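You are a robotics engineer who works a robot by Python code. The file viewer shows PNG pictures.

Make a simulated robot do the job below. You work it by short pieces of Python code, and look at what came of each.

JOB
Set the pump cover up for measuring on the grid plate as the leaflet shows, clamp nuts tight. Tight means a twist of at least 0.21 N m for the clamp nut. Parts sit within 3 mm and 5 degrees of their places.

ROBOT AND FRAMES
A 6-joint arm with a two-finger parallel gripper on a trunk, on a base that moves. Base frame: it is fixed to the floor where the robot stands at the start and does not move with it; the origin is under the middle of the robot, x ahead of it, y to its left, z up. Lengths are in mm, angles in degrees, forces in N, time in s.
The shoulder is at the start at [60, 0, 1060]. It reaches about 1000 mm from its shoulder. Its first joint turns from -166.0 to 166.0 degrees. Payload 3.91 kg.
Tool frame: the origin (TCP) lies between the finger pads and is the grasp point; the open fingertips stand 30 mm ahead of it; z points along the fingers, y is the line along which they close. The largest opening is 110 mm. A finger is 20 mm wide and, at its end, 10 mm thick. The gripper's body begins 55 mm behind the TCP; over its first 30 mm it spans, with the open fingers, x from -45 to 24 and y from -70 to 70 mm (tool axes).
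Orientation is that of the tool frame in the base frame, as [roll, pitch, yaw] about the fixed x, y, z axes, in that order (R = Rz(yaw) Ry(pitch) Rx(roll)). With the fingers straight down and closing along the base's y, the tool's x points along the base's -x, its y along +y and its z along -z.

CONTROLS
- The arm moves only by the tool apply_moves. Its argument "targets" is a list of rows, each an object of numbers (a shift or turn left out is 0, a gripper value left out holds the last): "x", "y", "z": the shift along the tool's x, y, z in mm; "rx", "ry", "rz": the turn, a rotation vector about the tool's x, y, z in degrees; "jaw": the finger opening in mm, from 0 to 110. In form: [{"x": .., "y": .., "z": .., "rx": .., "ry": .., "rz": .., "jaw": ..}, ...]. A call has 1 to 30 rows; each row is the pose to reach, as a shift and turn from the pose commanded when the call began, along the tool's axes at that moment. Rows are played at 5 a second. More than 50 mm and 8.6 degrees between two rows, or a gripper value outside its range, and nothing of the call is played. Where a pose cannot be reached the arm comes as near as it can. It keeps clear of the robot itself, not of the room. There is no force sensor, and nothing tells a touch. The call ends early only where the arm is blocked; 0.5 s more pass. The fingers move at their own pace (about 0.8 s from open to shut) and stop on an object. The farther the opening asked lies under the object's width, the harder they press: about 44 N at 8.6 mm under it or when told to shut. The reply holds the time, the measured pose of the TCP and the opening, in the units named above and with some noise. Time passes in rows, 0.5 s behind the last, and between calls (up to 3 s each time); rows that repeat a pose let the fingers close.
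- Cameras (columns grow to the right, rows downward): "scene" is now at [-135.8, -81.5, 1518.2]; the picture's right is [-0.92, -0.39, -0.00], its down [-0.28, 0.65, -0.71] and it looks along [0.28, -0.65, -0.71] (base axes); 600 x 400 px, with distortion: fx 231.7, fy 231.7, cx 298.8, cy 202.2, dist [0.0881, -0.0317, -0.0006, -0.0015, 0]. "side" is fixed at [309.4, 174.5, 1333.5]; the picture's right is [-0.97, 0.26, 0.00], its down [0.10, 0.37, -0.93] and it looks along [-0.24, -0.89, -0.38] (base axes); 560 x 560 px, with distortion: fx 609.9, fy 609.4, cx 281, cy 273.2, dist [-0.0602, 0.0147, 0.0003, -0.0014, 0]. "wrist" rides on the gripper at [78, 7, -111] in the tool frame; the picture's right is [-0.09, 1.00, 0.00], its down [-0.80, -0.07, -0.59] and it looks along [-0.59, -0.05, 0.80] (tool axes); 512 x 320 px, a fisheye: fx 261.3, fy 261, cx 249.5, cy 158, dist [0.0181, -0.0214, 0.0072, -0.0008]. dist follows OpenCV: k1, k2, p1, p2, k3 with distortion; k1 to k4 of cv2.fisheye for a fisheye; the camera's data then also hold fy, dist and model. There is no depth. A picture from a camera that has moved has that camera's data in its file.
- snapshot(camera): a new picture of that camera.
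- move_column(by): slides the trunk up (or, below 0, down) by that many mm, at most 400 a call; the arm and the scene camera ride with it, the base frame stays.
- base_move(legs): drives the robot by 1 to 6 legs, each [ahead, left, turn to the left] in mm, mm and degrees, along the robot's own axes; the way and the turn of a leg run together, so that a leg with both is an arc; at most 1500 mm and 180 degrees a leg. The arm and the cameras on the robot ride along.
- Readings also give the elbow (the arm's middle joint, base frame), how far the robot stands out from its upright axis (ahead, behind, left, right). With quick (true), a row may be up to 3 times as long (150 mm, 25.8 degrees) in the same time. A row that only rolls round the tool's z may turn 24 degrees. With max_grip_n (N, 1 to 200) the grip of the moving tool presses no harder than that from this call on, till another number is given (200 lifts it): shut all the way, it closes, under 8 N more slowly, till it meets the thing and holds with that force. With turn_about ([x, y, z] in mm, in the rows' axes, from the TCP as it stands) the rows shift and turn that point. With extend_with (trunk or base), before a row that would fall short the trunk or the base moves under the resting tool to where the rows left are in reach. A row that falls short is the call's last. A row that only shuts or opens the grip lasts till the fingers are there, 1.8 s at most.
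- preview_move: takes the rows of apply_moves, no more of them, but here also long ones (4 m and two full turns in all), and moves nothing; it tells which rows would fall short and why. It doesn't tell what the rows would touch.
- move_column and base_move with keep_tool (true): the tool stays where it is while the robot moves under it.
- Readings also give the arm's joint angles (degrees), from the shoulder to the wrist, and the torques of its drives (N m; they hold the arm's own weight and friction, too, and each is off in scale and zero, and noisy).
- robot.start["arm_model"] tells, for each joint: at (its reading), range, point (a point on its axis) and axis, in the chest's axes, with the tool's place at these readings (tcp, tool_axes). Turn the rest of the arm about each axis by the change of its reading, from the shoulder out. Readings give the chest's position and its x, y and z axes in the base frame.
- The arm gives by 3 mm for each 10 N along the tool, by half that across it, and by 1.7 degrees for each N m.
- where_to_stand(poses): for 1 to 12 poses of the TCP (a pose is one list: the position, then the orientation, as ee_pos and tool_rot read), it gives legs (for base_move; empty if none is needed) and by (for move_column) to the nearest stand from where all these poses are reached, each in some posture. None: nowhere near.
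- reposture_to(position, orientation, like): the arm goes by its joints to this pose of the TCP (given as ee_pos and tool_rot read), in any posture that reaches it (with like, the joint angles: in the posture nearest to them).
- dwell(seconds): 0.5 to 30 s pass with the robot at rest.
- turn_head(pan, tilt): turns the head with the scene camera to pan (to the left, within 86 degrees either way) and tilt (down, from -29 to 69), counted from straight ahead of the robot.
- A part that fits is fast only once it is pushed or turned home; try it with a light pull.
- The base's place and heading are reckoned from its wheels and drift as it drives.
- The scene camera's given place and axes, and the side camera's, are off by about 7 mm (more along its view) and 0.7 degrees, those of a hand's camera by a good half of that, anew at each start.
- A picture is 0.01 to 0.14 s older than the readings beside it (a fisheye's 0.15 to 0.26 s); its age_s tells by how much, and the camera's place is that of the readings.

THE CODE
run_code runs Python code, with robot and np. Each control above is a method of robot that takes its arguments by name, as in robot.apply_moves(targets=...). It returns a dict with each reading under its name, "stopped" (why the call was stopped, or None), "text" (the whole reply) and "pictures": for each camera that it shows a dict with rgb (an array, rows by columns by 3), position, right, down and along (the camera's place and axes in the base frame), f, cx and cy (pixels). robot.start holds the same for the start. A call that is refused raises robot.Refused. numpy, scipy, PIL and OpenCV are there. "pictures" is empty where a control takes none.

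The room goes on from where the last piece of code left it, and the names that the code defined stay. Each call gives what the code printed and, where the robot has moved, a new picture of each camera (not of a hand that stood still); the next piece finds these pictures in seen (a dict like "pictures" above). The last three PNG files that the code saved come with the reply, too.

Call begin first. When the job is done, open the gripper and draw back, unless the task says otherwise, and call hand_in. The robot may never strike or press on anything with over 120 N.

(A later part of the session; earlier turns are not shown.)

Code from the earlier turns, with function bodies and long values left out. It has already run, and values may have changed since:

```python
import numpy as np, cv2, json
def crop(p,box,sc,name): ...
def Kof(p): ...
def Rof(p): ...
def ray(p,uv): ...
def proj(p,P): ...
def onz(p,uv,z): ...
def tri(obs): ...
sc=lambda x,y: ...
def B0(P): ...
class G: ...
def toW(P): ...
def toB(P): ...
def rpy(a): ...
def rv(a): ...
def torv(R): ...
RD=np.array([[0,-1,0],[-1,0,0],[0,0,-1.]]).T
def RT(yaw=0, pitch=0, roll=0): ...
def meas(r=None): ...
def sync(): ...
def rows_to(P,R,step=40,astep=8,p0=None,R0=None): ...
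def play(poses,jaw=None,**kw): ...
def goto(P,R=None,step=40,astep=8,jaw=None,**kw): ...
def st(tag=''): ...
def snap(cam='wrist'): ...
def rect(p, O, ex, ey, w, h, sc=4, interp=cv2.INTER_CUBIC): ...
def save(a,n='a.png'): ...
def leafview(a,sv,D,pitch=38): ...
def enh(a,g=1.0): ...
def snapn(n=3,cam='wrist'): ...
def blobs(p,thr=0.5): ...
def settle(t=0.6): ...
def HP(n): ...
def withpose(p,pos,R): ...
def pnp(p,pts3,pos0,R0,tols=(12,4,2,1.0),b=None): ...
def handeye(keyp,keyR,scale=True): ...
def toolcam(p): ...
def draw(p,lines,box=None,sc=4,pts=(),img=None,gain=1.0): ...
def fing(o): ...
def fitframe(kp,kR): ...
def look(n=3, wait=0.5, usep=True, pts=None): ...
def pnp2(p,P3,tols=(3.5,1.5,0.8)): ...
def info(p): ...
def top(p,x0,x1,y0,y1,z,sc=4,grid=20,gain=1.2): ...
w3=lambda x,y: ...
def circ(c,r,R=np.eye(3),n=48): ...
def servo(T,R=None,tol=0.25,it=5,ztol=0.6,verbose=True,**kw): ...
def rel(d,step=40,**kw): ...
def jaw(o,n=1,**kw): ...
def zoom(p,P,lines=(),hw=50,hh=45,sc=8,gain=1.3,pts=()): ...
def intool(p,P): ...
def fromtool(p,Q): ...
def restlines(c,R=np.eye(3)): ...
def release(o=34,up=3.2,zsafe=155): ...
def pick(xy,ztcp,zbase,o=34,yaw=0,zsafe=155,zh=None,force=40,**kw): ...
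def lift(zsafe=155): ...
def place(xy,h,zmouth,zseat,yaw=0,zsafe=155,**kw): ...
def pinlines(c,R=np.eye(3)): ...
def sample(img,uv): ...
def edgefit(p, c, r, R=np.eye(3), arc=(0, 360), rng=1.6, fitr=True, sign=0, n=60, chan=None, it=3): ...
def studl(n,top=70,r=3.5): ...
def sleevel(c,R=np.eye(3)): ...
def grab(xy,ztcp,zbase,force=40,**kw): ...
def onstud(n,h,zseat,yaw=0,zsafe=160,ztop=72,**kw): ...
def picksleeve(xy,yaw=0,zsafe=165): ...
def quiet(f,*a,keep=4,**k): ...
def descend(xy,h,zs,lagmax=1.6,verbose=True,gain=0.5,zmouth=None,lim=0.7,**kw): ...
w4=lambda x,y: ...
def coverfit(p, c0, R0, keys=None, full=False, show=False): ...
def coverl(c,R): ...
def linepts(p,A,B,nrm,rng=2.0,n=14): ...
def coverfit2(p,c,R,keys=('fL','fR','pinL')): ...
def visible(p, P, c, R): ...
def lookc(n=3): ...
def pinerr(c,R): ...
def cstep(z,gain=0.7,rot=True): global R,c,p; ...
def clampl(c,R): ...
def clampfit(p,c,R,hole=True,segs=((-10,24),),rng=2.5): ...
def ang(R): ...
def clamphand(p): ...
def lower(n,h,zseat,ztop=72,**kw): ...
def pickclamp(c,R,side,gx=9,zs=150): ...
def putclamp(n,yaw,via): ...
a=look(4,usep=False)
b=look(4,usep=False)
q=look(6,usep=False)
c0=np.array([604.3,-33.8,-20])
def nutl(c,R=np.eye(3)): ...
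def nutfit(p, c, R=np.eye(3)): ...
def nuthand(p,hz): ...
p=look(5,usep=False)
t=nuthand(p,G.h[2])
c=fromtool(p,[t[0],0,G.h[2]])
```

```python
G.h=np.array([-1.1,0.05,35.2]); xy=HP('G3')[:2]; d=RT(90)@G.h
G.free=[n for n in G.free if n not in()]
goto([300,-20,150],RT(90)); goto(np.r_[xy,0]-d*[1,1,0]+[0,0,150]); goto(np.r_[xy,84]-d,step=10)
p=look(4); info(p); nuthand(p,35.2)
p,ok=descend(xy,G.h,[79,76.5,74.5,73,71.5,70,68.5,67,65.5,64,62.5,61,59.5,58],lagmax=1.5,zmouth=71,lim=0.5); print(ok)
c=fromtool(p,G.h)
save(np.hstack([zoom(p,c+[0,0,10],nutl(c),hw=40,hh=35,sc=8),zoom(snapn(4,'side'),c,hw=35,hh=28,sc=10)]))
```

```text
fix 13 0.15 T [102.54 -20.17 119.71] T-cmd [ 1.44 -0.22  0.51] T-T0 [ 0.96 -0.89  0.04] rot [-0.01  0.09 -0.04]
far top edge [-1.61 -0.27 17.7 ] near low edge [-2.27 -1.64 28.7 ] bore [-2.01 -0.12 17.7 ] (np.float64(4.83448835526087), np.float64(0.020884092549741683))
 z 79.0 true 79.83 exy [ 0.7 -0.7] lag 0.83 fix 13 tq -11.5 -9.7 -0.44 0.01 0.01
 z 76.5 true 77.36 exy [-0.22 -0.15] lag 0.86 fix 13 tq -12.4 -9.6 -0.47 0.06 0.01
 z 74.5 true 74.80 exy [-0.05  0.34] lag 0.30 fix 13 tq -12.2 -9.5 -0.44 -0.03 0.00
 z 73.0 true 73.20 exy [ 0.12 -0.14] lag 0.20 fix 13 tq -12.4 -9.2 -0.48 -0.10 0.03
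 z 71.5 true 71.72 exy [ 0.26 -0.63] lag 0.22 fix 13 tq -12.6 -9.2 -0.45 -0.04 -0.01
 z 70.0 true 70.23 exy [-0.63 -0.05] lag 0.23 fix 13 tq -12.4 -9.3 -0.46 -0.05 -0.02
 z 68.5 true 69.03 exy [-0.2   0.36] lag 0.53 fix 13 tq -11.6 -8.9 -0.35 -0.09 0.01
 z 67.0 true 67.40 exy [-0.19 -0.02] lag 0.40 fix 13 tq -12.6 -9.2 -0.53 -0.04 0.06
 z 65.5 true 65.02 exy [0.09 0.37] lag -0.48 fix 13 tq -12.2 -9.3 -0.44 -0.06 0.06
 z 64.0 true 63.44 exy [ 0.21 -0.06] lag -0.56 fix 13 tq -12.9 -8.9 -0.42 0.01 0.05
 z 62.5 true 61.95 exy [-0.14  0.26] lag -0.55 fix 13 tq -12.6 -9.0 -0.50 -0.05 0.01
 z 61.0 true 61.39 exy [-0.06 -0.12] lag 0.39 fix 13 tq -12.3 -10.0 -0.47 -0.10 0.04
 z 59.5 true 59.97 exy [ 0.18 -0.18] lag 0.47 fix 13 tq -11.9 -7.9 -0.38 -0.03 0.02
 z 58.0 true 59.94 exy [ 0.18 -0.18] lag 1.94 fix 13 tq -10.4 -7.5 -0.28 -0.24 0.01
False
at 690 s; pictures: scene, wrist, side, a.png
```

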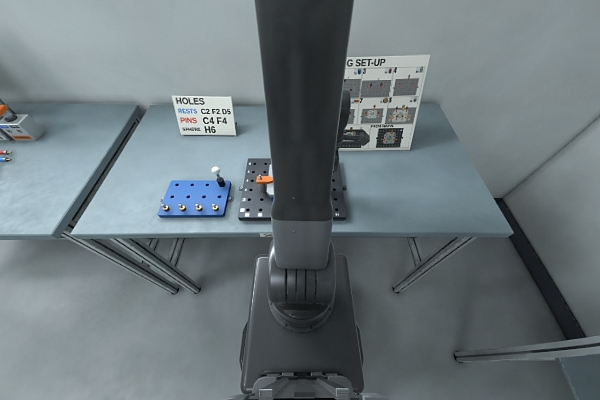

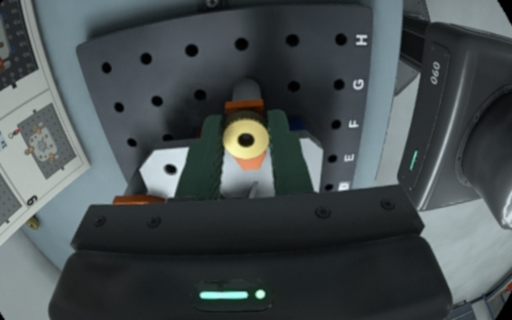

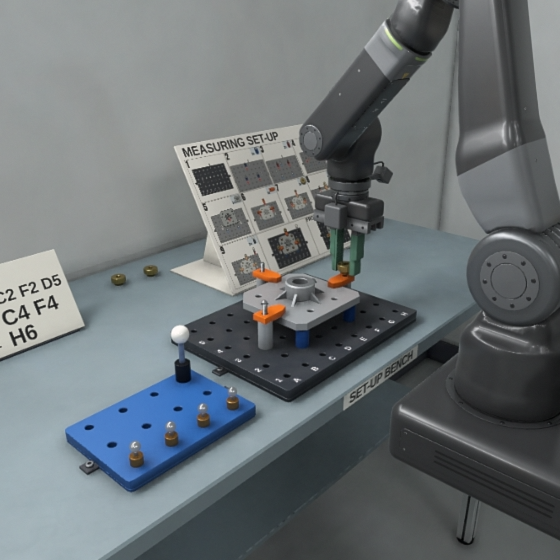

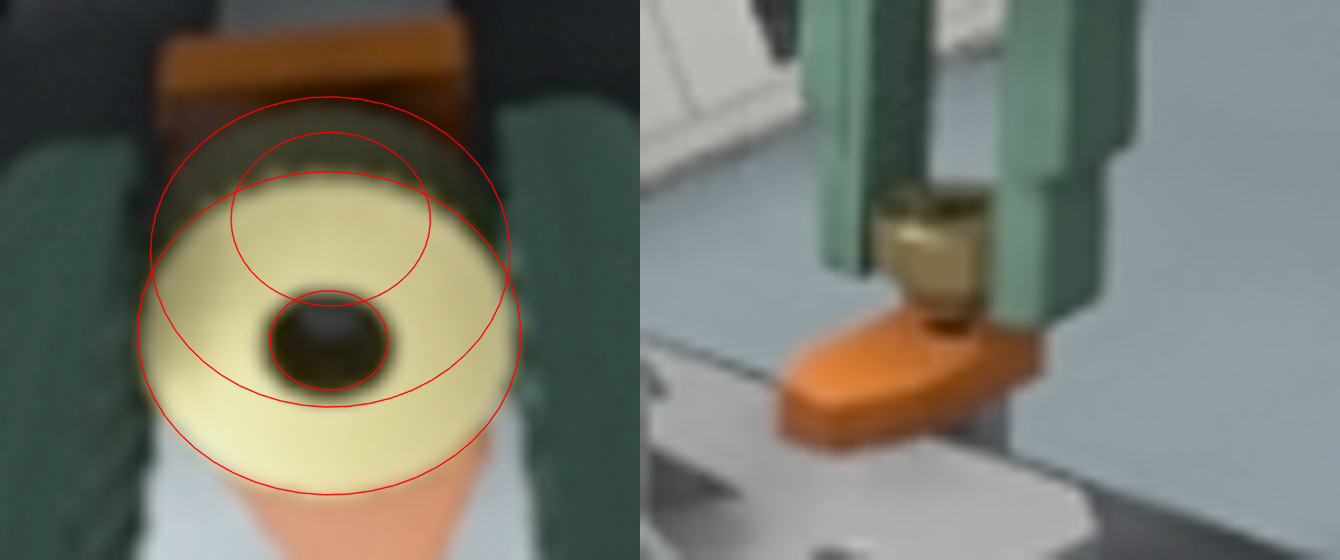

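```python
def yawof(R): return np.degrees(np.arctan2(*(R@RD.T)[1::-1,0]))
def tq7(n=1):
    v=[G.last['joint torques'][6]]
    for i in range(n-1): settle(0.5); v.append(G.last['joint torques'][6])
    return float(np.mean(v))
def turn(total,step=16,press=1.0,tmax=0.15,h=None,zoff=0.2,verbose=True,**kw):
    h=G.h if h is None else h; done=0
    while done<total-1e-6:
        s=min(step,total-done); ax=G.cp+G.cR@h; n=int(np.ceil(s/8.))
        zt=G.nz-press-zoff
        poses=[]
        for i in range(1,n+1):
            R=rv([0,0,-s*i/n])@G.cR; a=ax.copy(); a[2]=ax[2]+(zt-ax[2])*i/n; poses.append((a-R@h,R))
        play(poses); done+=s
        p=look(2,**kw); c=fromtool(p,h); tq=G.last['joint torques']; lagy=torv(p['R']@G.cR.T)[2]
        if p['fix']>=4: G.nz=c[2]
        G.turned+=s; G.p=p
        if verbose: print(f'turned {G.turned:.0f} z {c[2]:.2f} xy {c[:2]} fix {p["fix"]} yawlag {lagy:.2f} tq {tq[1]:.1f} {tq[3]:.1f} {tq[4]:.2f} {tq[5]:.2f} J7 {tq[6]:.2f} q7 {G.last["joint angles"][6]} op {G.last["opening"]}')
        if abs(tq[6])>tmax and abs(tq7(2))>tmax: return False
    return True
G.nz=fromtool(p,G.h)[2]; G.turned=0
print(turn(128))
p=G.p; c=fromtool(p,G.h)
save(np.hstack([zoom(p,c+[0,0,10],nutl(c)+clampl(HP('G3')+[0,0,56.2],rv([0,0,180])),hw=60,hh=47,sc=6),zoom(snapn(4,'side'),c,hw=35,hh=28,sc=10)[:560].repeat(1,0)[np.clip(np.arange(564),0,559)]]))
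```

```text
turned 16 z 59.96 xy [100.19 -20.18] fix 13 yawlag 0.32 tq -10.9 -8.6 -0.39 -0.27 J7 0.05 q7 -75.9 op 26.3
turned 32 z 59.81 xy [100.07 -20.1 ] fix 14 yawlag -0.01 tq -12.2 -10.1 -0.57 -0.38 J7 0.01 q7 -59.5 op 26.3
turned 48 z 59.63 xy [100.05 -20.13] fix 13 yawlag 0.03 tq -12.2 -10.1 -0.53 -0.39 J7 0.01 q7 -43.5 op 26.3
turned 64 z 59.62 xy [ 99.99 -20.02] fix 14 yawlag -0.02 tq -11.4 -9.0 -0.45 -0.36 J7 0.07 q7 -27.4 op 26.3
turned 80 z 59.78 xy [ 99.93 -20.03] fix 12 yawlag 0.09 tq -11.1 -9.2 -0.16 -0.40 J7 0.05 q7 -11.2 op 26.3
turned 96 z 59.99 xy [ 99.93 -20.11] fix 10 yawlag 0.03 tq -11.9 -10.1 -0.23 -0.31 J7 0.10 q7 4.9 op 26.3
turned 112 z 59.66 xy [100.05 -20.01] fix 7 yawlag -0.10 tq -12.4 -9.9 -0.21 -0.37 J7 0.08 q7 21.0 op 26.3
turned 128 z 59.67 xy [100.18 -20.18] fix 7 yawlag 0.24 tq -12.2 -9.5 -0.55 -0.34 J7 -0.07 q7 36.6 op 26.3
True
at 700 s; pictures: scene, wrist, side, a.png
```

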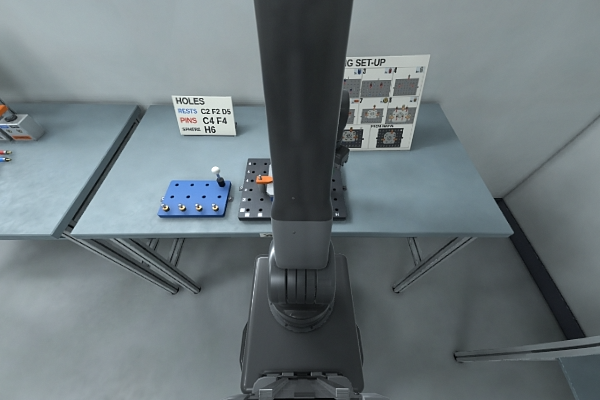

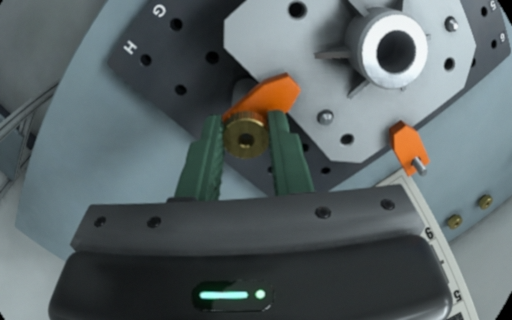

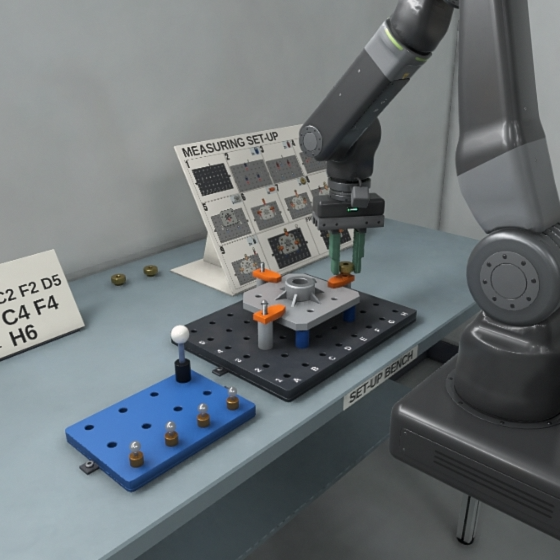

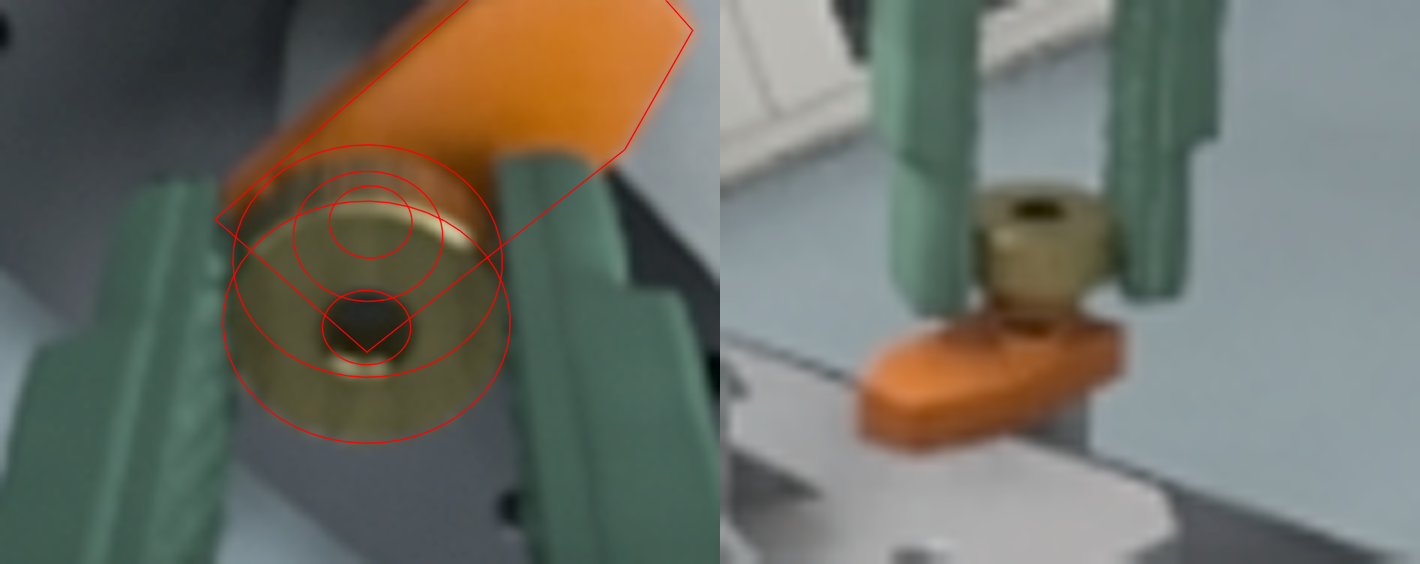

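```python
print(turn(128))
p=G.p; c=fromtool(p,G.h)
def nutpic(p,n,a):
    c=fromtool(p,G.h); s=zoom(snapn(4,'side'),c,hw=35,hh=28,sc=10)
    save(np.hstack([zoom(p,c+[0,0,5],clampl(HP(n)+[0,0,56.2],rv([0,0,a])),hw=70,hh=56,sc=5),s]))
nutpic(p,'G3',180)
```

```text
turned 144 z 59.56 xy [100.32 -20.05] fix 5 yawlag -0.01 tq -11.9 -9.7 -0.54 -0.26 J7 -0.07 q7 52.9 op 26.3
turned 160 z 59.45 xy [100.41 -20.  ] fix 7 yawlag -0.04 tq -12.2 -6.9 -0.35 0.25 J7 0.03 q7 68.9 op 26.3
turned 176 z 59.63 xy [100.42 -20.06] fix 6 yawlag -0.07 tq -11.1 -8.0 -0.36 -0.17 J7 0.05 q7 85.0 op 26.3
turned 192 z 58.89 xy [100.35 -19.96] fix 6 yawlag -0.17 tq -12.1 -9.5 -0.51 -0.30 J7 -0.06 q7 101.0 op 26.3
turned 208 z 59.90 xy [100.39 -20.05] fix 6 yawlag -0.04 tq -11.0 -7.0 0.05 0.13 J7 0.00 q7 117.2 op 26.3
turned 224 z 58.93 xy [100.4  -19.97] fix 5 yawlag -0.11 tq -12.0 -7.1 -0.33 0.22 J7 -0.02 q7 132.9 op 26.3
turned 240 z 59.10 xy [100.49 -20.2 ] fix 6 yawlag 0.10 tq -11.4 -7.7 -0.35 -0.19 J7 0.09 q7 148.9 op 26.3
turned 256 z 59.69 xy [100.33 -19.9 ] fix 7 yawlag 0.04 tq -10.8 -8.3 -0.29 -0.21 J7 0.07 q7 164.9 op 26.3
True
at 709 s; pictures: scene, wrist, side, a.png
```

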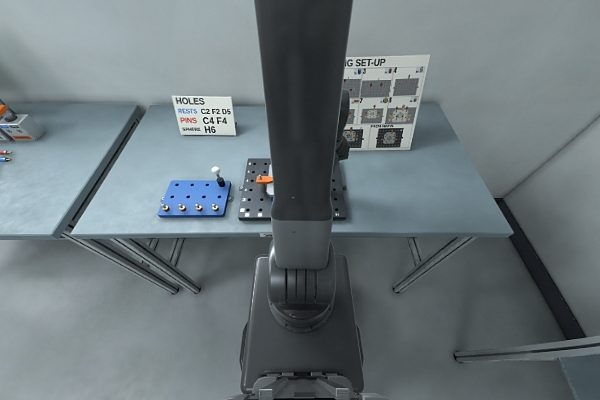

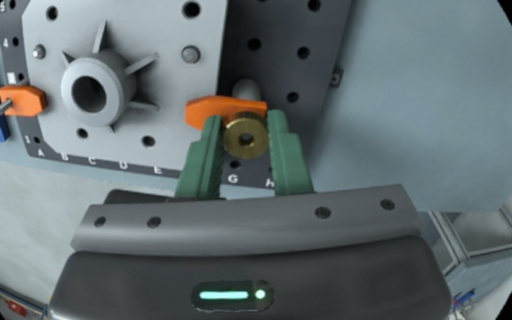

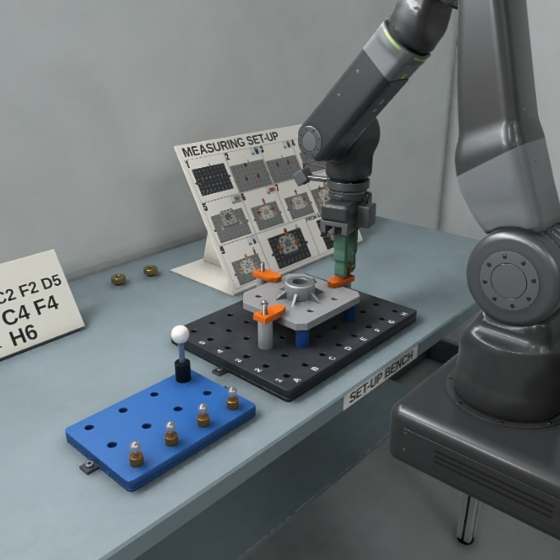

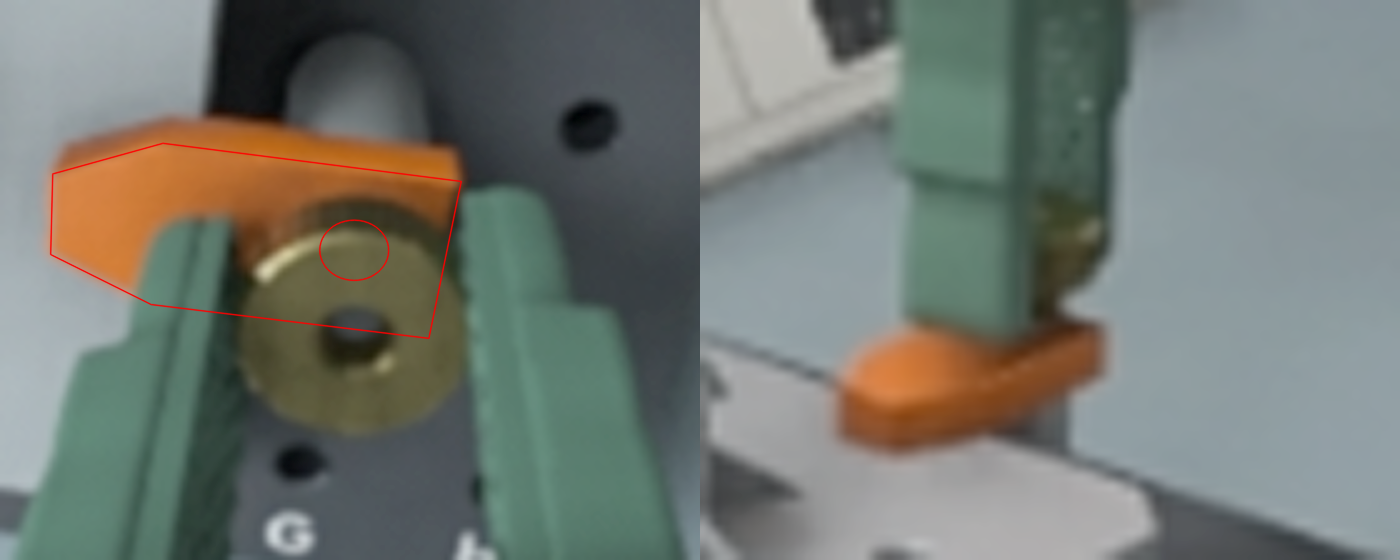

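```python
def roll(deg,step=20):
    n=int(np.ceil(abs(deg)/step)); play([(G.cp,rv([0,0,deg*i/n])@G.cR) for i in range(1,n+1)])
def nutz(p,xy,z0):
    # height of the nut's foot from the far top edge, given its axis
    c=np.r_[xy,z0]; e=nutfit2(p,c); d=(e-p['position']); dh=np.linalg.norm(d[:2]); u_=d[:2]/dh
    t=((np.array(xy)-p['position'][:2])@u_)/dh
    return (p['position']+d*t)[2]-17.5
def nutfit2(p,c):
    a0=np.degrees(np.arctan2(*(c-p['position'])[1::-1]))
    return edgefit(p,c+[0,0,17.5],14,arc=(a0-45,a0+45),rng=1.8,chan=[1,0,-1],sign=-1,fitr=False)[0]
def regrip(n,ylook,force=40,q0=-167,**kw):
    xy=HP(n)[:2]; rel([0,0,1.0]); jaw(40)
    cur=-G.last['joint angles'][6]+G.q7c   # present yaw, unwrapped
    roll(ylook-cur); p=look(2,**kw); T=np.r_[xy,G.nz+35.2]
    for i in range(3):
        e=T-p['T']
        if np.hypot(*e[:2])<0.35 and abs(e[2])<0.6: break
        rel(e*0.8); p=look(2,**kw)
    z=nutz(p,xy,G.nz); print('tool',p['T'],'fix',p['fix'],'nut z by picture %.2f'%z,'by tracking %.2f'%G.nz); G.pr=p
    G.h=np.array([0,0,p['T'][2]-G.nz]); G.zoff=p['T'][2]-G.cp[2]
    roll(G.last['joint angles'][6]-q0); jaw(0,max_grip_n=force)
G.q7c=-1.9; G.nz=59.1
regrip('G3',90)
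def stroke(pitch=1.25,step=48,press=0.5,tmax=0.14,qend=167,**kw):
    # pure rolls with the feed from the pitch
    while G.last['joint angles'][6]<qend-3:
        s=min(step,qend-G.last['joint angles'][6]); n=int(np.ceil(s/8.)); G.nz-=pitch*s/360
        P=G.cp.copy(); P[2]=G.nz+G.h[2]-G.zoff-press
        play([(G.cp+(P-G.cp)*i/n,rv([0,0,-s*i/n])@G.cR) for i in range(1,n+1)]); G.turned+=s
        p=look(2,wait=0,**kw); G.p=p; c=fromtool(p,G.h); tq=G.last['joint torques']; lagy=torv(p['R']@G.cR.T)[2]
        print(f'turned {G.turned:.0f} z {c[2]:.2f} pred {G.nz:.2f} xy {c[:2]} fix {p["fix"]} yawlag {lagy:.2f} tq {tq[1]:.1f} {tq[3]:.1f} {tq[4]:.2f} {tq[5]:.2f} J7 {tq[6]:.2f} q7 {G.last["joint angles"][6]} op {G.last["opening"]}')
        if abs(tq[6])>tmax and abs(tq7(3))>tmax: return False
    return True
print(stroke(step=32)); nutpic(G.p,'G3',180)
```

```text
tool [100.18 -20.1   94.27] fix 14 nut z by picture 64.61 by tracking 59.10
turned 288 z 58.00 pred 58.99 xy [100.45 -19.1 ] fix 0 yawlag 0.15 tq -12.6 -9.1 -0.53 -0.47 J7 0.05 q7 -135.3 op 26.5
turned 320 z 57.54 pred 58.88 xy [100.73 -18.9 ] fix 0 yawlag -0.17 tq -11.9 -9.6 -0.11 -0.28 J7 0.03 q7 -102.8 op 26.5
turned 352 z 57.15 pred 58.77 xy [100.64 -19.86] fix 5 yawlag 3.50 tq -11.3 -9.7 -0.16 -0.13 J7 0.00 q7 -70.7 op 26.5
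turned 384 z 57.58 pred 58.66 xy [100.59 -19.67] fix 0 yawlag -0.22 tq -11.6 -9.6 -0.13 -0.22 J7 0.03 q7 -38.9 op 26.5
turned 416 z 57.30 pred 58.54 xy [100.36 -19.65] fix 0 yawlag -0.27 tq -12.3 -9.6 -0.18 -0.16 J7 0.05 q7 -7.0 op 26.5
turned 448 z 56.73 pred 58.43 xy [100.   -20.05] fix 0 yawlag 0.13 tq -11.9 -9.6 -0.47 -0.29 J7 0.10 q7 24.3 op 26.5
turned 480 z 56.91 pred 58.32 xy [100.03 -19.52] fix 0 yawlag -0.14 tq -12.3 -10.1 -0.50 -0.45 J7 0.02 q7 56.7 op 26.5
turned 512 z 57.44 pred 58.21 xy [ 99.52 -19.58] fix 0 yawlag -0.01 tq -12.1 -9.3 -0.54 -0.35 J7 0.01 q7 88.8 op 26.5
turned 544 z 57.41 pred 58.10 xy [ 99.64 -19.54] fix 0 yawlag 0.01 tq -12.5 -8.9 -0.48 -0.27 J7 0.04 q7 121.0 op 26.5
turned 576 z 57.22 pred 57.99 xy [ 99.89 -19.89] fix 0 yawlag 0.22 tq -12.9 -10.6 -0.54 -0.46 J7 0.04 q7 152.9 op 26.5
turned 590 z 57.44 pred 57.94 xy [100.05 -19.51] fix 7 yawlag 0.28 tq -12.0 -7.8 0.13 0.25 J7 0.09 q7 167.3 op 26.5
True
at 730 s; pictures: scene, wrist, side, a.png
```

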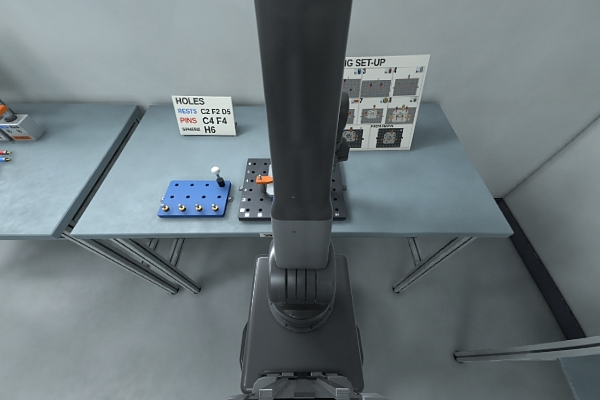

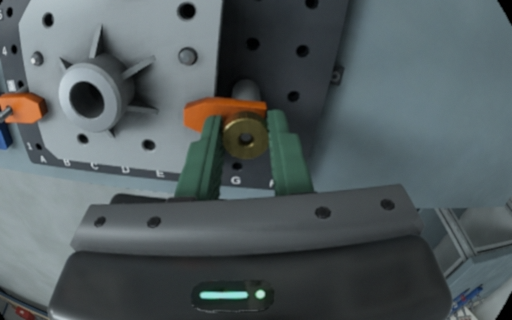

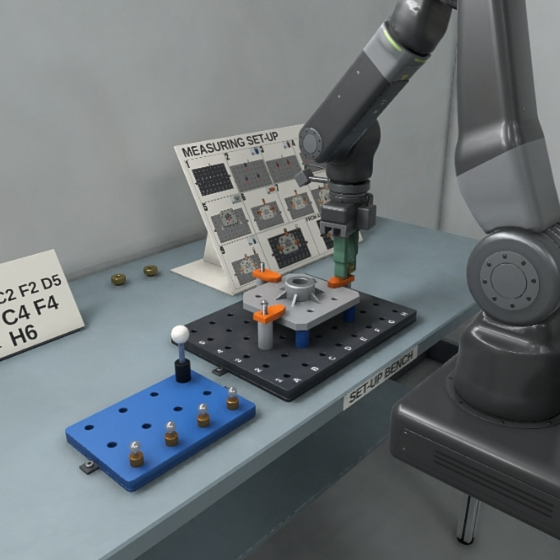

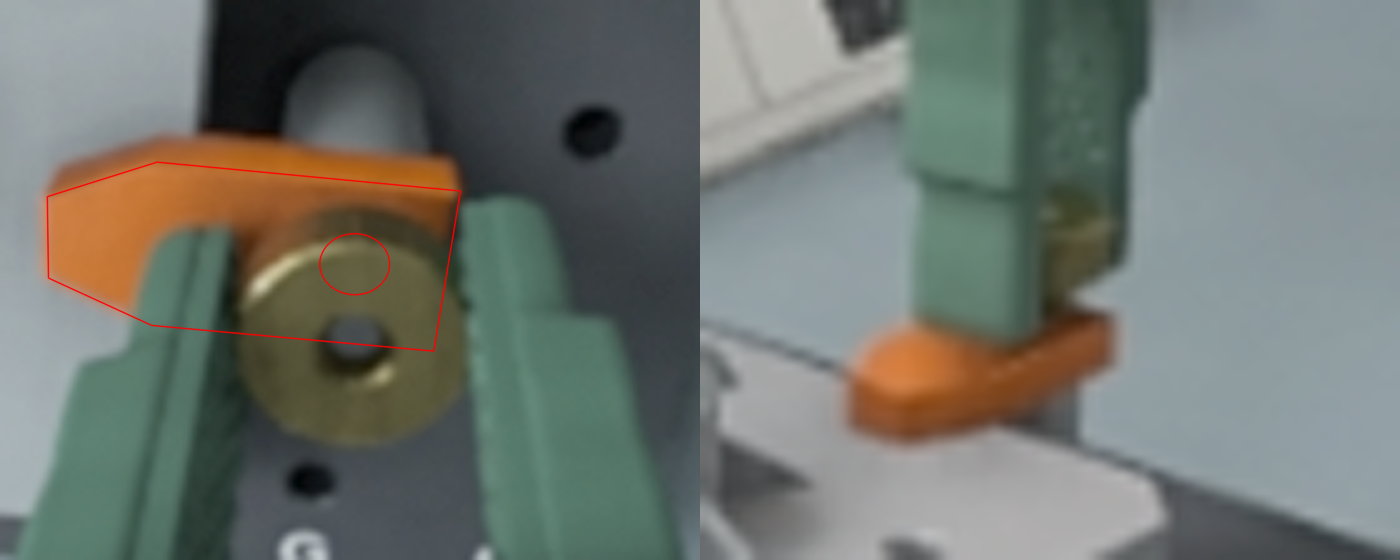

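```python
def stroke(pitch=1.25,step=48,press=0.3,tmax=0.15,qend=167,maxdeg=999,**kw):
    t0=G.turned
    while G.last['joint angles'][6]<qend-3 and G.turned-t0<maxdeg-1e-6:
        s=min(step,qend-G.last['joint angles'][6]); n=int(np.ceil(s/8.)); G.nz=max(G.nz-pitch*s/360,56.0)
        P=G.cp.copy(); P[2]=G.nz+G.h[2]-G.zoff-press
        play([(G.cp+(P-G.cp)*i/n,rv([0,0,-s*i/n])@G.cR) for i in range(1,n+1)]); G.turned+=s; t7=G.last['joint torques'][6]
        p=look(2,wait=0.5,**kw); G.p=p; c=fromtool(p,G.h); tq=G.last['joint torques']; lagy=torv(p['R']@G.cR.T)[2]
        print(f'turned {G.turned:.0f} z {c[2]:.2f} pred {G.nz:.2f} xy {c[:2]} fix {p["fix"]} yawlag {lagy:.2f} tq {tq[1]:.1f} {tq[3]:.1f} {tq[4]:.2f} {tq[5]:.2f} J7 {t7:.2f} {tq[6]:.2f} q7 {G.last["joint angles"][6]} op {G.last["opening"]}')
        if abs(tq[6]+t7)/2>tmax and abs(tq7(3))>tmax: return False
    return True
def regrip(n,ylook,force=30,q0=-167,**kw):
    xy=HP(n)[:2]; rel([0,0,0.6]); jaw(40)
    cur=-G.last['joint angles'][6]+G.q7c
    roll(ylook-cur); p=look(2,**kw); T=np.r_[xy,G.nz+35.2]
    for i in range(3):
        e=T-p['T']
        if np.hypot(*e[:2])<0.35 and abs(e[2])<0.6: break
        rel(e*0.8); p=look(2,**kw)
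    print('tool',p['T'],'fix',p['fix']); G.pr=p
    G.h=np.array([0,0,p['T'][2]-G.nz]); G.zoff=p['T'][2]-G.cp[2]
    roll(G.last['joint angles'][6]-q0); jaw(0,max_grip_n=force); print('J7 at grip',tq7(3))
G.nz=57.5
regrip('G3',90)
print(stroke(step=16)); nutpic(G.p,'G3',180)
```

```text
tool [ 99.83 -20.65  93.33] fix 14
J7 at grip -0.01
turned 606 z 57.74 pred 57.44 xy [100.01 -20.32] fix 11 yawlag 0.07 tq -12.2 -9.3 -0.53 -0.46 J7 0.03 -0.06 q7 -151.6 op 26.9
turned 622 z 57.67 pred 57.39 xy [ 99.97 -20.25] fix 12 yawlag -0.06 tq -11.4 -7.3 -0.36 0.02 J7 0.03 0.08 q7 -135.5 op 26.9
turned 638 z 57.45 pred 57.33 xy [ 99.91 -20.23] fix 12 yawlag -0.06 tq -11.0 -7.2 -0.36 0.06 J7 0.02 0.08 q7 -119.4 op 26.9
turned 654 z 57.51 pred 57.28 xy [ 99.99 -20.14] fix 14 yawlag -0.02 tq -11.0 -6.3 -0.32 0.15 J7 -0.01 0.04 q7 -103.4 op 26.9
turned 670 z 57.29 pred 57.22 xy [ 99.92 -20.12] fix 13 yawlag 0.06 tq -11.4 -7.3 -0.34 0.26 J7 0.08 -0.04 q7 -87.5 op 26.9
turned 686 z 57.21 pred 57.17 xy [ 99.93 -19.98] fix 14 yawlag 0.19 tq -11.9 -6.5 -0.35 0.29 J7 0.09 0.06 q7 -71.6 op 26.9
turned 702 z 57.01 pred 57.11 xy [ 99.83 -19.93] fix 15 yawlag 0.11 tq -10.6 -6.2 -0.23 0.28 J7 0.00 -0.01 q7 -55.4 op 26.9
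turned 718 z 56.98 pred 57.06 xy [ 99.94 -19.84] fix 12 yawlag 0.21 tq -11.6 -6.8 -0.41 0.41 J7 0.04 -0.03 q7 -39.5 op 26.9
turned 734 z 57.03 pred 57.00 xy [ 99.94 -19.79] fix 12 yawlag -0.00 tq -10.7 -6.0 0.14 0.28 J7 -0.05 0.10 q7 -23.0 op 26.9
turned 750 z 57.06 pred 56.94 xy [100.01 -19.76] fix 12 yawlag 0.23 tq -10.8 -6.0 0.13 0.33 J7 -0.01 0.12 q7 -7.2 op 26.9
turned 766 z 57.00 pred 56.89 xy [100.06 -19.71] fix 10 yawlag 0.35 tq -10.9 -5.5 0.11 0.25 J7 0.06 0.13 q7 8.8 op 26.9
turned 782 z 56.96 pred 56.83 xy [100.29 -19.75] fix 8 yawlag 0.02 tq -11.2 -5.6 0.16 0.29 J7 -0.04 0.05 q7 25.1 op 26.9
turned 798 z 56.91 pred 56.78 xy [100.45 -19.86] fix 6 yawlag 0.08 tq -10.6 -6.1 0.05 0.29 J7 0.03 0.07 q7 40.9 op 26.9
turned 814 z 56.99 pred 56.72 xy [100.63 -19.83] fix 6 yawlag 0.10 tq -10.9 -5.9 0.12 0.16 J7 0.05 -0.07 q7 56.9 op 26.9
turned 830 z 56.77 pred 56.67 xy [100.61 -20.18] fix 7 yawlag 0.26 tq -11.0 -6.0 0.13 0.28 J7 0.00 0.04 q7 72.9 op 26.9
turned 846 z 56.72 pred 56.61 xy [100.76 -20.15] fix 7 yawlag 0.01 tq -10.4 -5.8 0.09 0.29 J7 0.00 0.05 q7 88.9 op 26.9
turned 862 z 56.79 pred 56.56 xy [100.8  -20.13] fix 6 yawlag 0.21 tq -10.4 -6.2 0.12 0.30 J7 -0.06 0.09 q7 104.8 op 26.9
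turned 878 z 56.37 pred 56.50 xy [100.53 -20.23] fix 5 yawlag 0.19 tq -10.5 -5.6 0.06 0.29 J7 0.06 0.00 q7 120.8 op 26.9
turned 894 z 56.40 pred 56.44 xy [100.7  -20.18] fix 7 yawlag 0.30 tq -10.7 -6.3 0.16 0.19 J7 0.04 0.05 q7 136.8 op 26.9
turned 910 z 56.38 pred 56.39 xy [100.62 -20.36] fix 6 yawlag 0.09 tq -10.8 -6.0 0.04 0.32 J7 -0.03 0.06 q7 153.1 op 26.9
turned 924 z 56.73 pred 56.34 xy [100.39 -20.32] fix 8 yawlag 0.07 tq -10.9 -8.0 0.03 -0.15 J7 0.00 0.03 q7 166.7 op 26.9
True
at 767 s; pictures: scene, wrist, side, a.png
```

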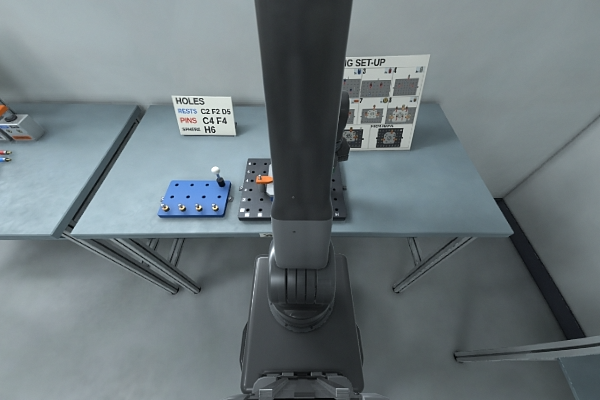

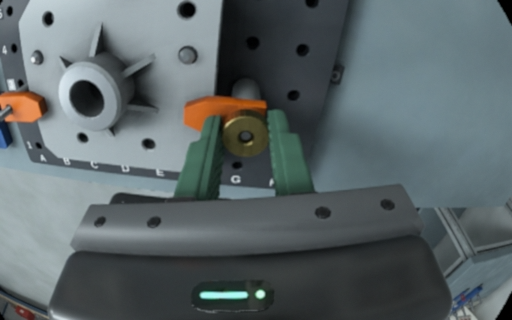

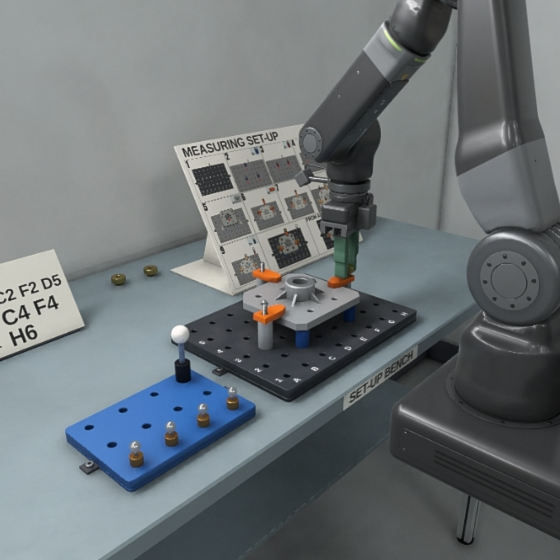

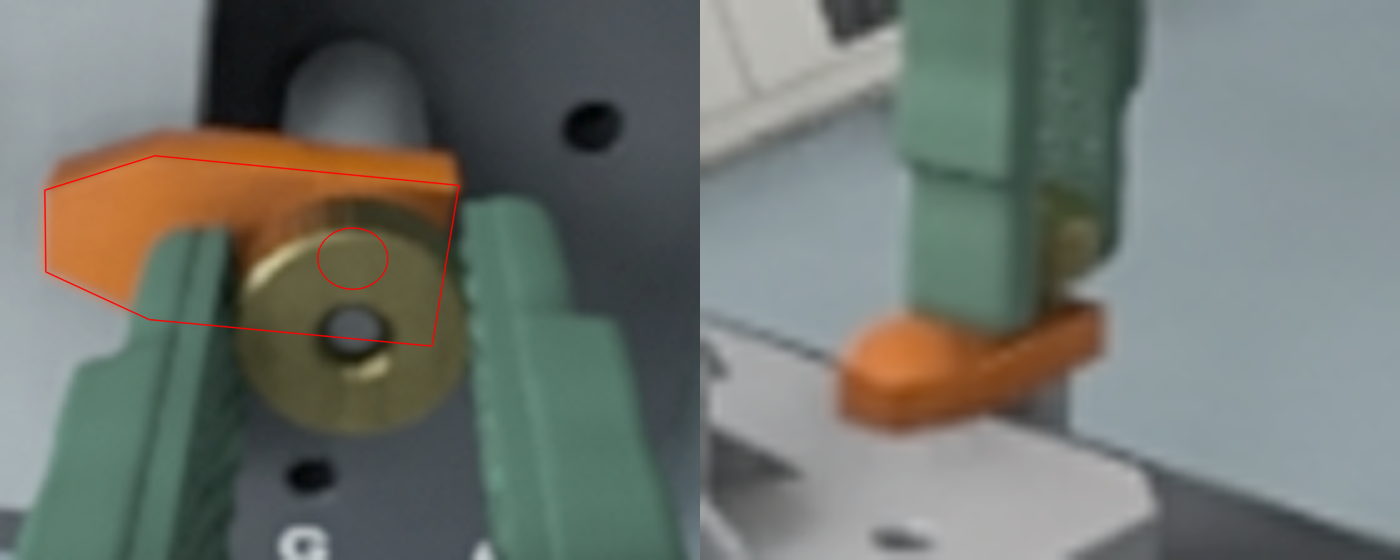

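```python
regrip('G3',90)
print(stroke(step=12)); nutpic(G.p,'G3',180)
```

```text
tool [ 99.71 -19.93  91.02] fix 13
J7 at grip 0.043333333333333335
turned 936 z 57.12 pred 56.30 xy [100.   -20.29] fix 10 yawlag 0.03 tq -12.0 -9.5 -0.56 -0.36 J7 0.06 0.04 q7 -155.0 op 26.8
turned 948 z 57.00 pred 56.26 xy [ 99.96 -20.2 ] fix 11 yawlag 0.11 tq -12.6 -9.9 -0.49 -0.38 J7 0.11 0.05 q7 -143.1 op 26.8
turned 960 z 56.95 pred 56.22 xy [100.01 -20.2 ] fix 12 yawlag -0.12 tq -12.1 -7.5 -0.10 0.04 J7 0.02 0.06 q7 -130.7 op 26.8
turned 972 z 56.68 pred 56.17 xy [ 99.84 -20.06] fix 14 yawlag 0.06 tq -12.2 -7.4 -0.17 0.14 J7 0.09 0.12 q7 -118.8 op 26.8
turned 984 z 56.62 pred 56.13 xy [100.02 -20.16] fix 13 yawlag 0.13 tq -12.6 -7.6 -0.10 0.11 J7 0.10 0.09 q7 -106.8 op 26.8
turned 996 z 56.62 pred 56.09 xy [ 99.91 -20.14] fix 13 yawlag 0.04 tq -13.0 -8.8 -0.18 0.24 J7 0.05 0.15 q7 -94.6 op 26.8
turned 1008 z 56.62 pred 56.05 xy [100.02 -20.05] fix 14 yawlag 0.19 tq -12.0 -7.0 -0.42 0.31 J7 0.07 -0.08 q7 -82.8 op 26.8
turned 1020 z 56.53 pred 56.01 xy [100.01 -20.06] fix 15 yawlag -0.11 tq -12.9 -7.7 -0.15 0.35 J7 0.06 0.09 q7 -70.3 op 26.8
turned 1032 z 56.42 pred 56.00 xy [ 99.88 -19.87] fix 14 yawlag 0.13 tq -11.8 -6.5 -0.36 0.35 J7 0.03 -0.04 q7 -58.7 op 26.8
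turned 1044 z 56.41 pred 56.00 xy [ 99.86 -19.89] fix 14 yawlag -0.20 tq -11.7 -6.8 -0.04 0.28 J7 0.05 0.03 q7 -46.2 op 26.8
turned 1056 z 56.29 pred 56.00 xy [ 99.98 -19.82] fix 13 yawlag -0.24 tq -11.7 -6.8 -0.08 0.29 J7 0.01 0.02 q7 -34.2 op 26.8
turned 1068 z 56.23 pred 56.00 xy [ 99.93 -19.78] fix 12 yawlag -0.22 tq -11.8 -6.6 -0.05 0.32 J7 0.10 0.07 q7 -22.2 op 26.8
turned 1080 z 56.28 pred 56.00 xy [ 99.94 -19.76] fix 12 yawlag -0.18 tq -11.9 -6.7 -0.37 0.36 J7 0.03 -0.07 q7 -10.4 op 26.8
turned 1092 z 56.51 pred 56.00 xy [ 99.99 -19.92] fix 8 yawlag 0.19 tq -11.9 -7.1 0.04 0.30 J7 0.05 -0.02 q7 1.4 op 26.8
turned 1104 z 56.37 pred 56.00 xy [100.19 -19.79] fix 7 yawlag 0.13 tq -11.9 -6.7 0.01 0.34 J7 0.08 0.07 q7 13.4 op 26.8
turned 1116 z 56.11 pred 56.00 xy [100.39 -19.87] fix 7 yawlag 0.01 tq -11.4 -6.2 0.41 0.31 J7 0.05 -0.07 q7 25.6 op 26.8
turned 1128 z 56.29 pred 56.00 xy [100.43 -19.89] fix 7 yawlag -0.08 tq -12.2 -6.0 -0.06 0.77 J7 0.15 0.04 q7 37.6 op 26.8
turned 1140 z 56.10 pred 56.00 xy [100.57 -20.03] fix 6 yawlag 0.06 tq -12.8 -7.2 -0.04 0.46 J7 0.02 0.04 q7 49.6 op 26.8
turned 1152 z 56.19 pred 56.00 xy [100.74 -20.02] fix 7 yawlag -0.11 tq -12.0 -6.3 0.00 0.79 J7 0.06 0.07 q7 61.8 op 26.8
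turned 1164 z 56.09 pred 56.00 xy [100.74 -20.09] fix 7 yawlag 0.04 tq -13.0 -7.7 -0.44 0.21 J7 0.03 0.05 q7 73.1 op 26.8
turned 1176 z 56.11 pred 56.00 xy [100.65 -20.25] fix 6 yawlag -0.01 tq -12.9 -7.7 -0.11 0.26 J7 0.05 0.06 q7 85.3 op 26.8
turned 1188 z 55.85 pred 56.00 xy [100.78 -20.21] fix 8 yawlag 0.13 tq -12.7 -8.1 -0.09 0.30 J7 0.06 0.08 q7 97.2 op 26.8
turned 1200 z 55.90 pred 56.00 xy [100.93 -20.27] fix 6 yawlag 0.09 tq -13.1 -7.7 -0.11 0.27 J7 0.10 0.08 q7 109.3 op 26.8
turned 1212 z 56.13 pred 56.00 xy [100.53 -20.4 ] fix 5 yawlag 0.21 tq -12.6 -8.2 -0.11 0.27 J7 0.04 0.09 q7 121.0 op 26.8
turned 1224 z 55.72 pred 56.00 xy [100.71 -20.28] fix 7 yawlag 0.04 tq -13.5 -8.9 -0.25 -0.21 J7 0.05 0.01 q7 133.3 op 26.8
turned 1236 z 56.04 pred 56.00 xy [100.43 -20.58] fix 5 yawlag 0.02 tq -13.2 -9.2 -0.28 -0.25 J7 0.06 0.12 q7 145.4 op 26.8
turned 1248 z 56.21 pred 56.00 xy [100.27 -20.45] fix 8 yawlag 0.01 tq -13.6 -9.1 -0.59 0.24 J7 0.07 -0.01 q7 157.1 op 26.8
turned 1258 z 56.34 pred 56.00 xy [100.2  -20.31] fix 7 yawlag 0.16 tq -13.8 -7.7 -0.61 0.48 J7 0.07 0.09 q7 166.7 op 26.8
True
at 810 s; pictures: scene, wrist, side, a.png
```

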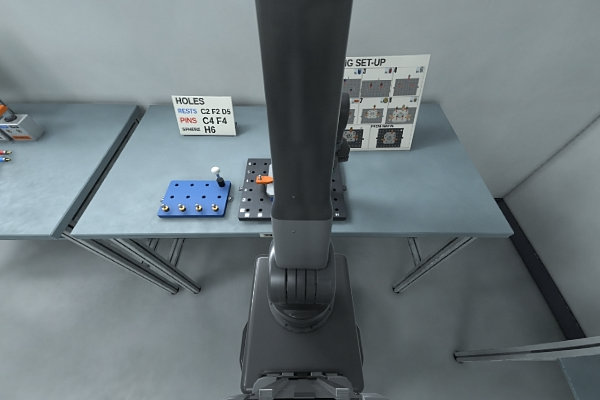

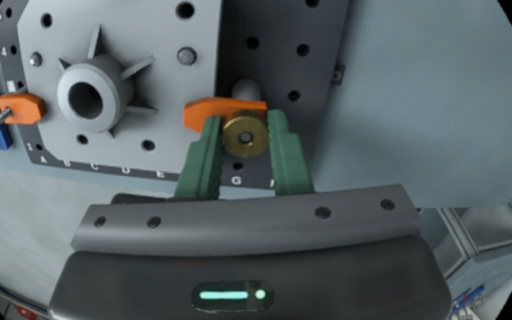

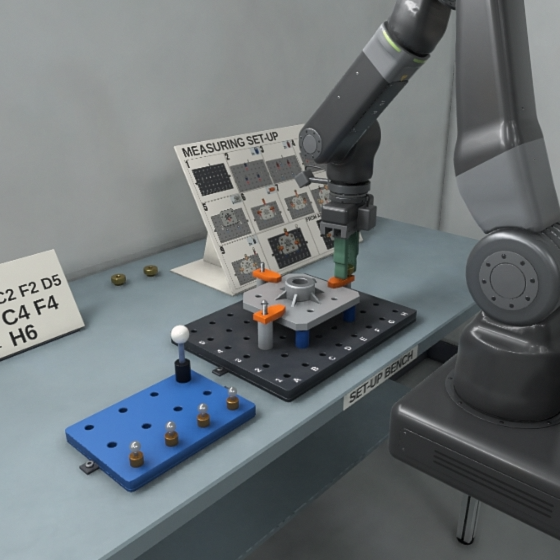

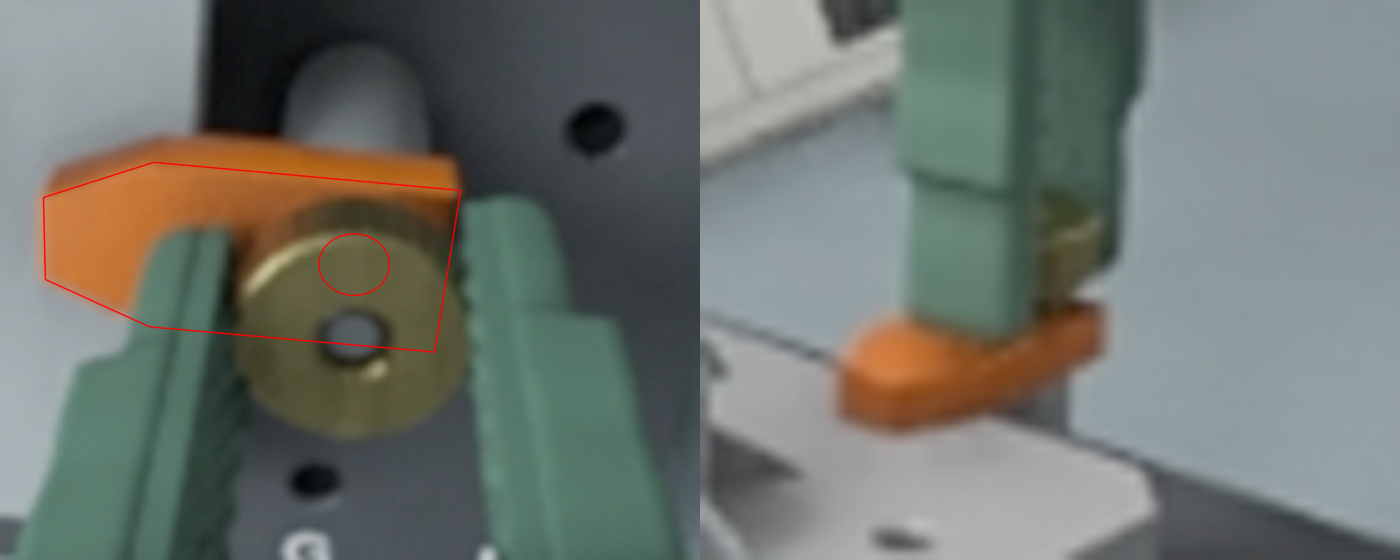

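```python
G.nz=56.2; regrip('G3',90)
ok=quiet(stroke,step=12,keep=14); print(ok); nutpic(G.p,'G3',180)
```

```text
tool [100.15 -20.25  90.85] fix 14
J7 at grip -0.023333333333333334
turned 1378 z 56.02 pred 56.00 xy [ 99.8  -19.83] fix 14 yawlag 0.05 tq -12.6 -8.1 -0.10 0.33 J7 0.12 0.02 q7 -46.6 op 27.3
turned 1390 z 55.94 pred 56.00 xy [ 99.92 -19.75] fix 13 yawlag 0.06 tq -12.9 -8.1 -0.17 0.20 J7 0.08 0.10 q7 -34.7 op 27.3
turned 1402 z 55.92 pred 56.00 xy [ 99.85 -19.68] fix 11 yawlag 0.17 tq -12.5 -6.0 -0.12 0.57 J7 0.12 0.15 q7 -22.9 op 27.3
turned 1414 z 55.99 pred 56.00 xy [ 99.88 -19.62] fix 12 yawlag 0.30 tq -12.0 -7.2 -0.06 0.26 J7 0.09 0.11 q7 -11.1 op 27.3
turned 1426 z 56.00 pred 56.00 xy [100.01 -19.72] fix 8 yawlag -0.02 tq -12.9 -7.8 -0.15 0.24 J7 0.16 0.11 q7 1.3 op 27.3
turned 1438 z 56.06 pred 56.00 xy [100.06 -19.92] fix 7 yawlag 0.06 tq -12.8 -7.9 -0.14 0.28 J7 0.21 0.16 q7 13.5 op 27.3
turned 1450 z 56.26 pred 56.00 xy [ 99.88 -20.46] fix 7 yawlag 0.18 tq -13.1 -10.5 -0.53 -0.26 J7 0.07 0.03 q7 25.5 op 26.8
turned 1462 z 56.24 pred 56.00 xy [100.17 -20.2 ] fix 7 yawlag -0.01 tq -13.0 -10.4 -0.50 -0.25 J7 0.15 0.11 q7 37.6 op 26.8
turned 1474 z 56.06 pred 56.00 xy [100.41 -20.07] fix 6 yawlag 0.20 tq -14.3 -9.7 -0.65 0.04 J7 0.16 0.14 q7 49.2 op 26.8
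turned 1486 z 56.28 pred 56.00 xy [100.46 -20.3 ] fix 8 yawlag 0.08 tq -14.0 -9.7 -0.56 0.11 J7 0.24 0.08 q7 61.2 op 26.8
turned 1498 z 56.06 pred 56.00 xy [100.34 -20.22] fix 7 yawlag 0.16 tq -14.0 -9.4 -0.50 0.13 J7 0.29 0.14 q7 73.3 op 26.8
turned 1510 z 56.24 pred 56.00 xy [100.1  -20.33] fix 6 yawlag 0.27 tq -14.6 -8.9 -0.51 0.13 J7 0.26 0.04 q7 85.2 op 26.8
turned 1522 z 56.54 pred 56.00 xy [100.17 -20.13] fix 8 yawlag 0.19 tq -13.7 -9.1 -0.61 0.17 J7 0.21 0.17 q7 97.1 op 26.8
turned 1534 z 56.94 pred 56.00 xy [100.52 -19.96] fix 6 yawlag 0.32 tq -13.1 -6.6 -0.13 0.48 J7 0.23 0.24 q7 109.2 op 26.8
False
at 855 s; pictures: scene, wrist, side, a.png
```

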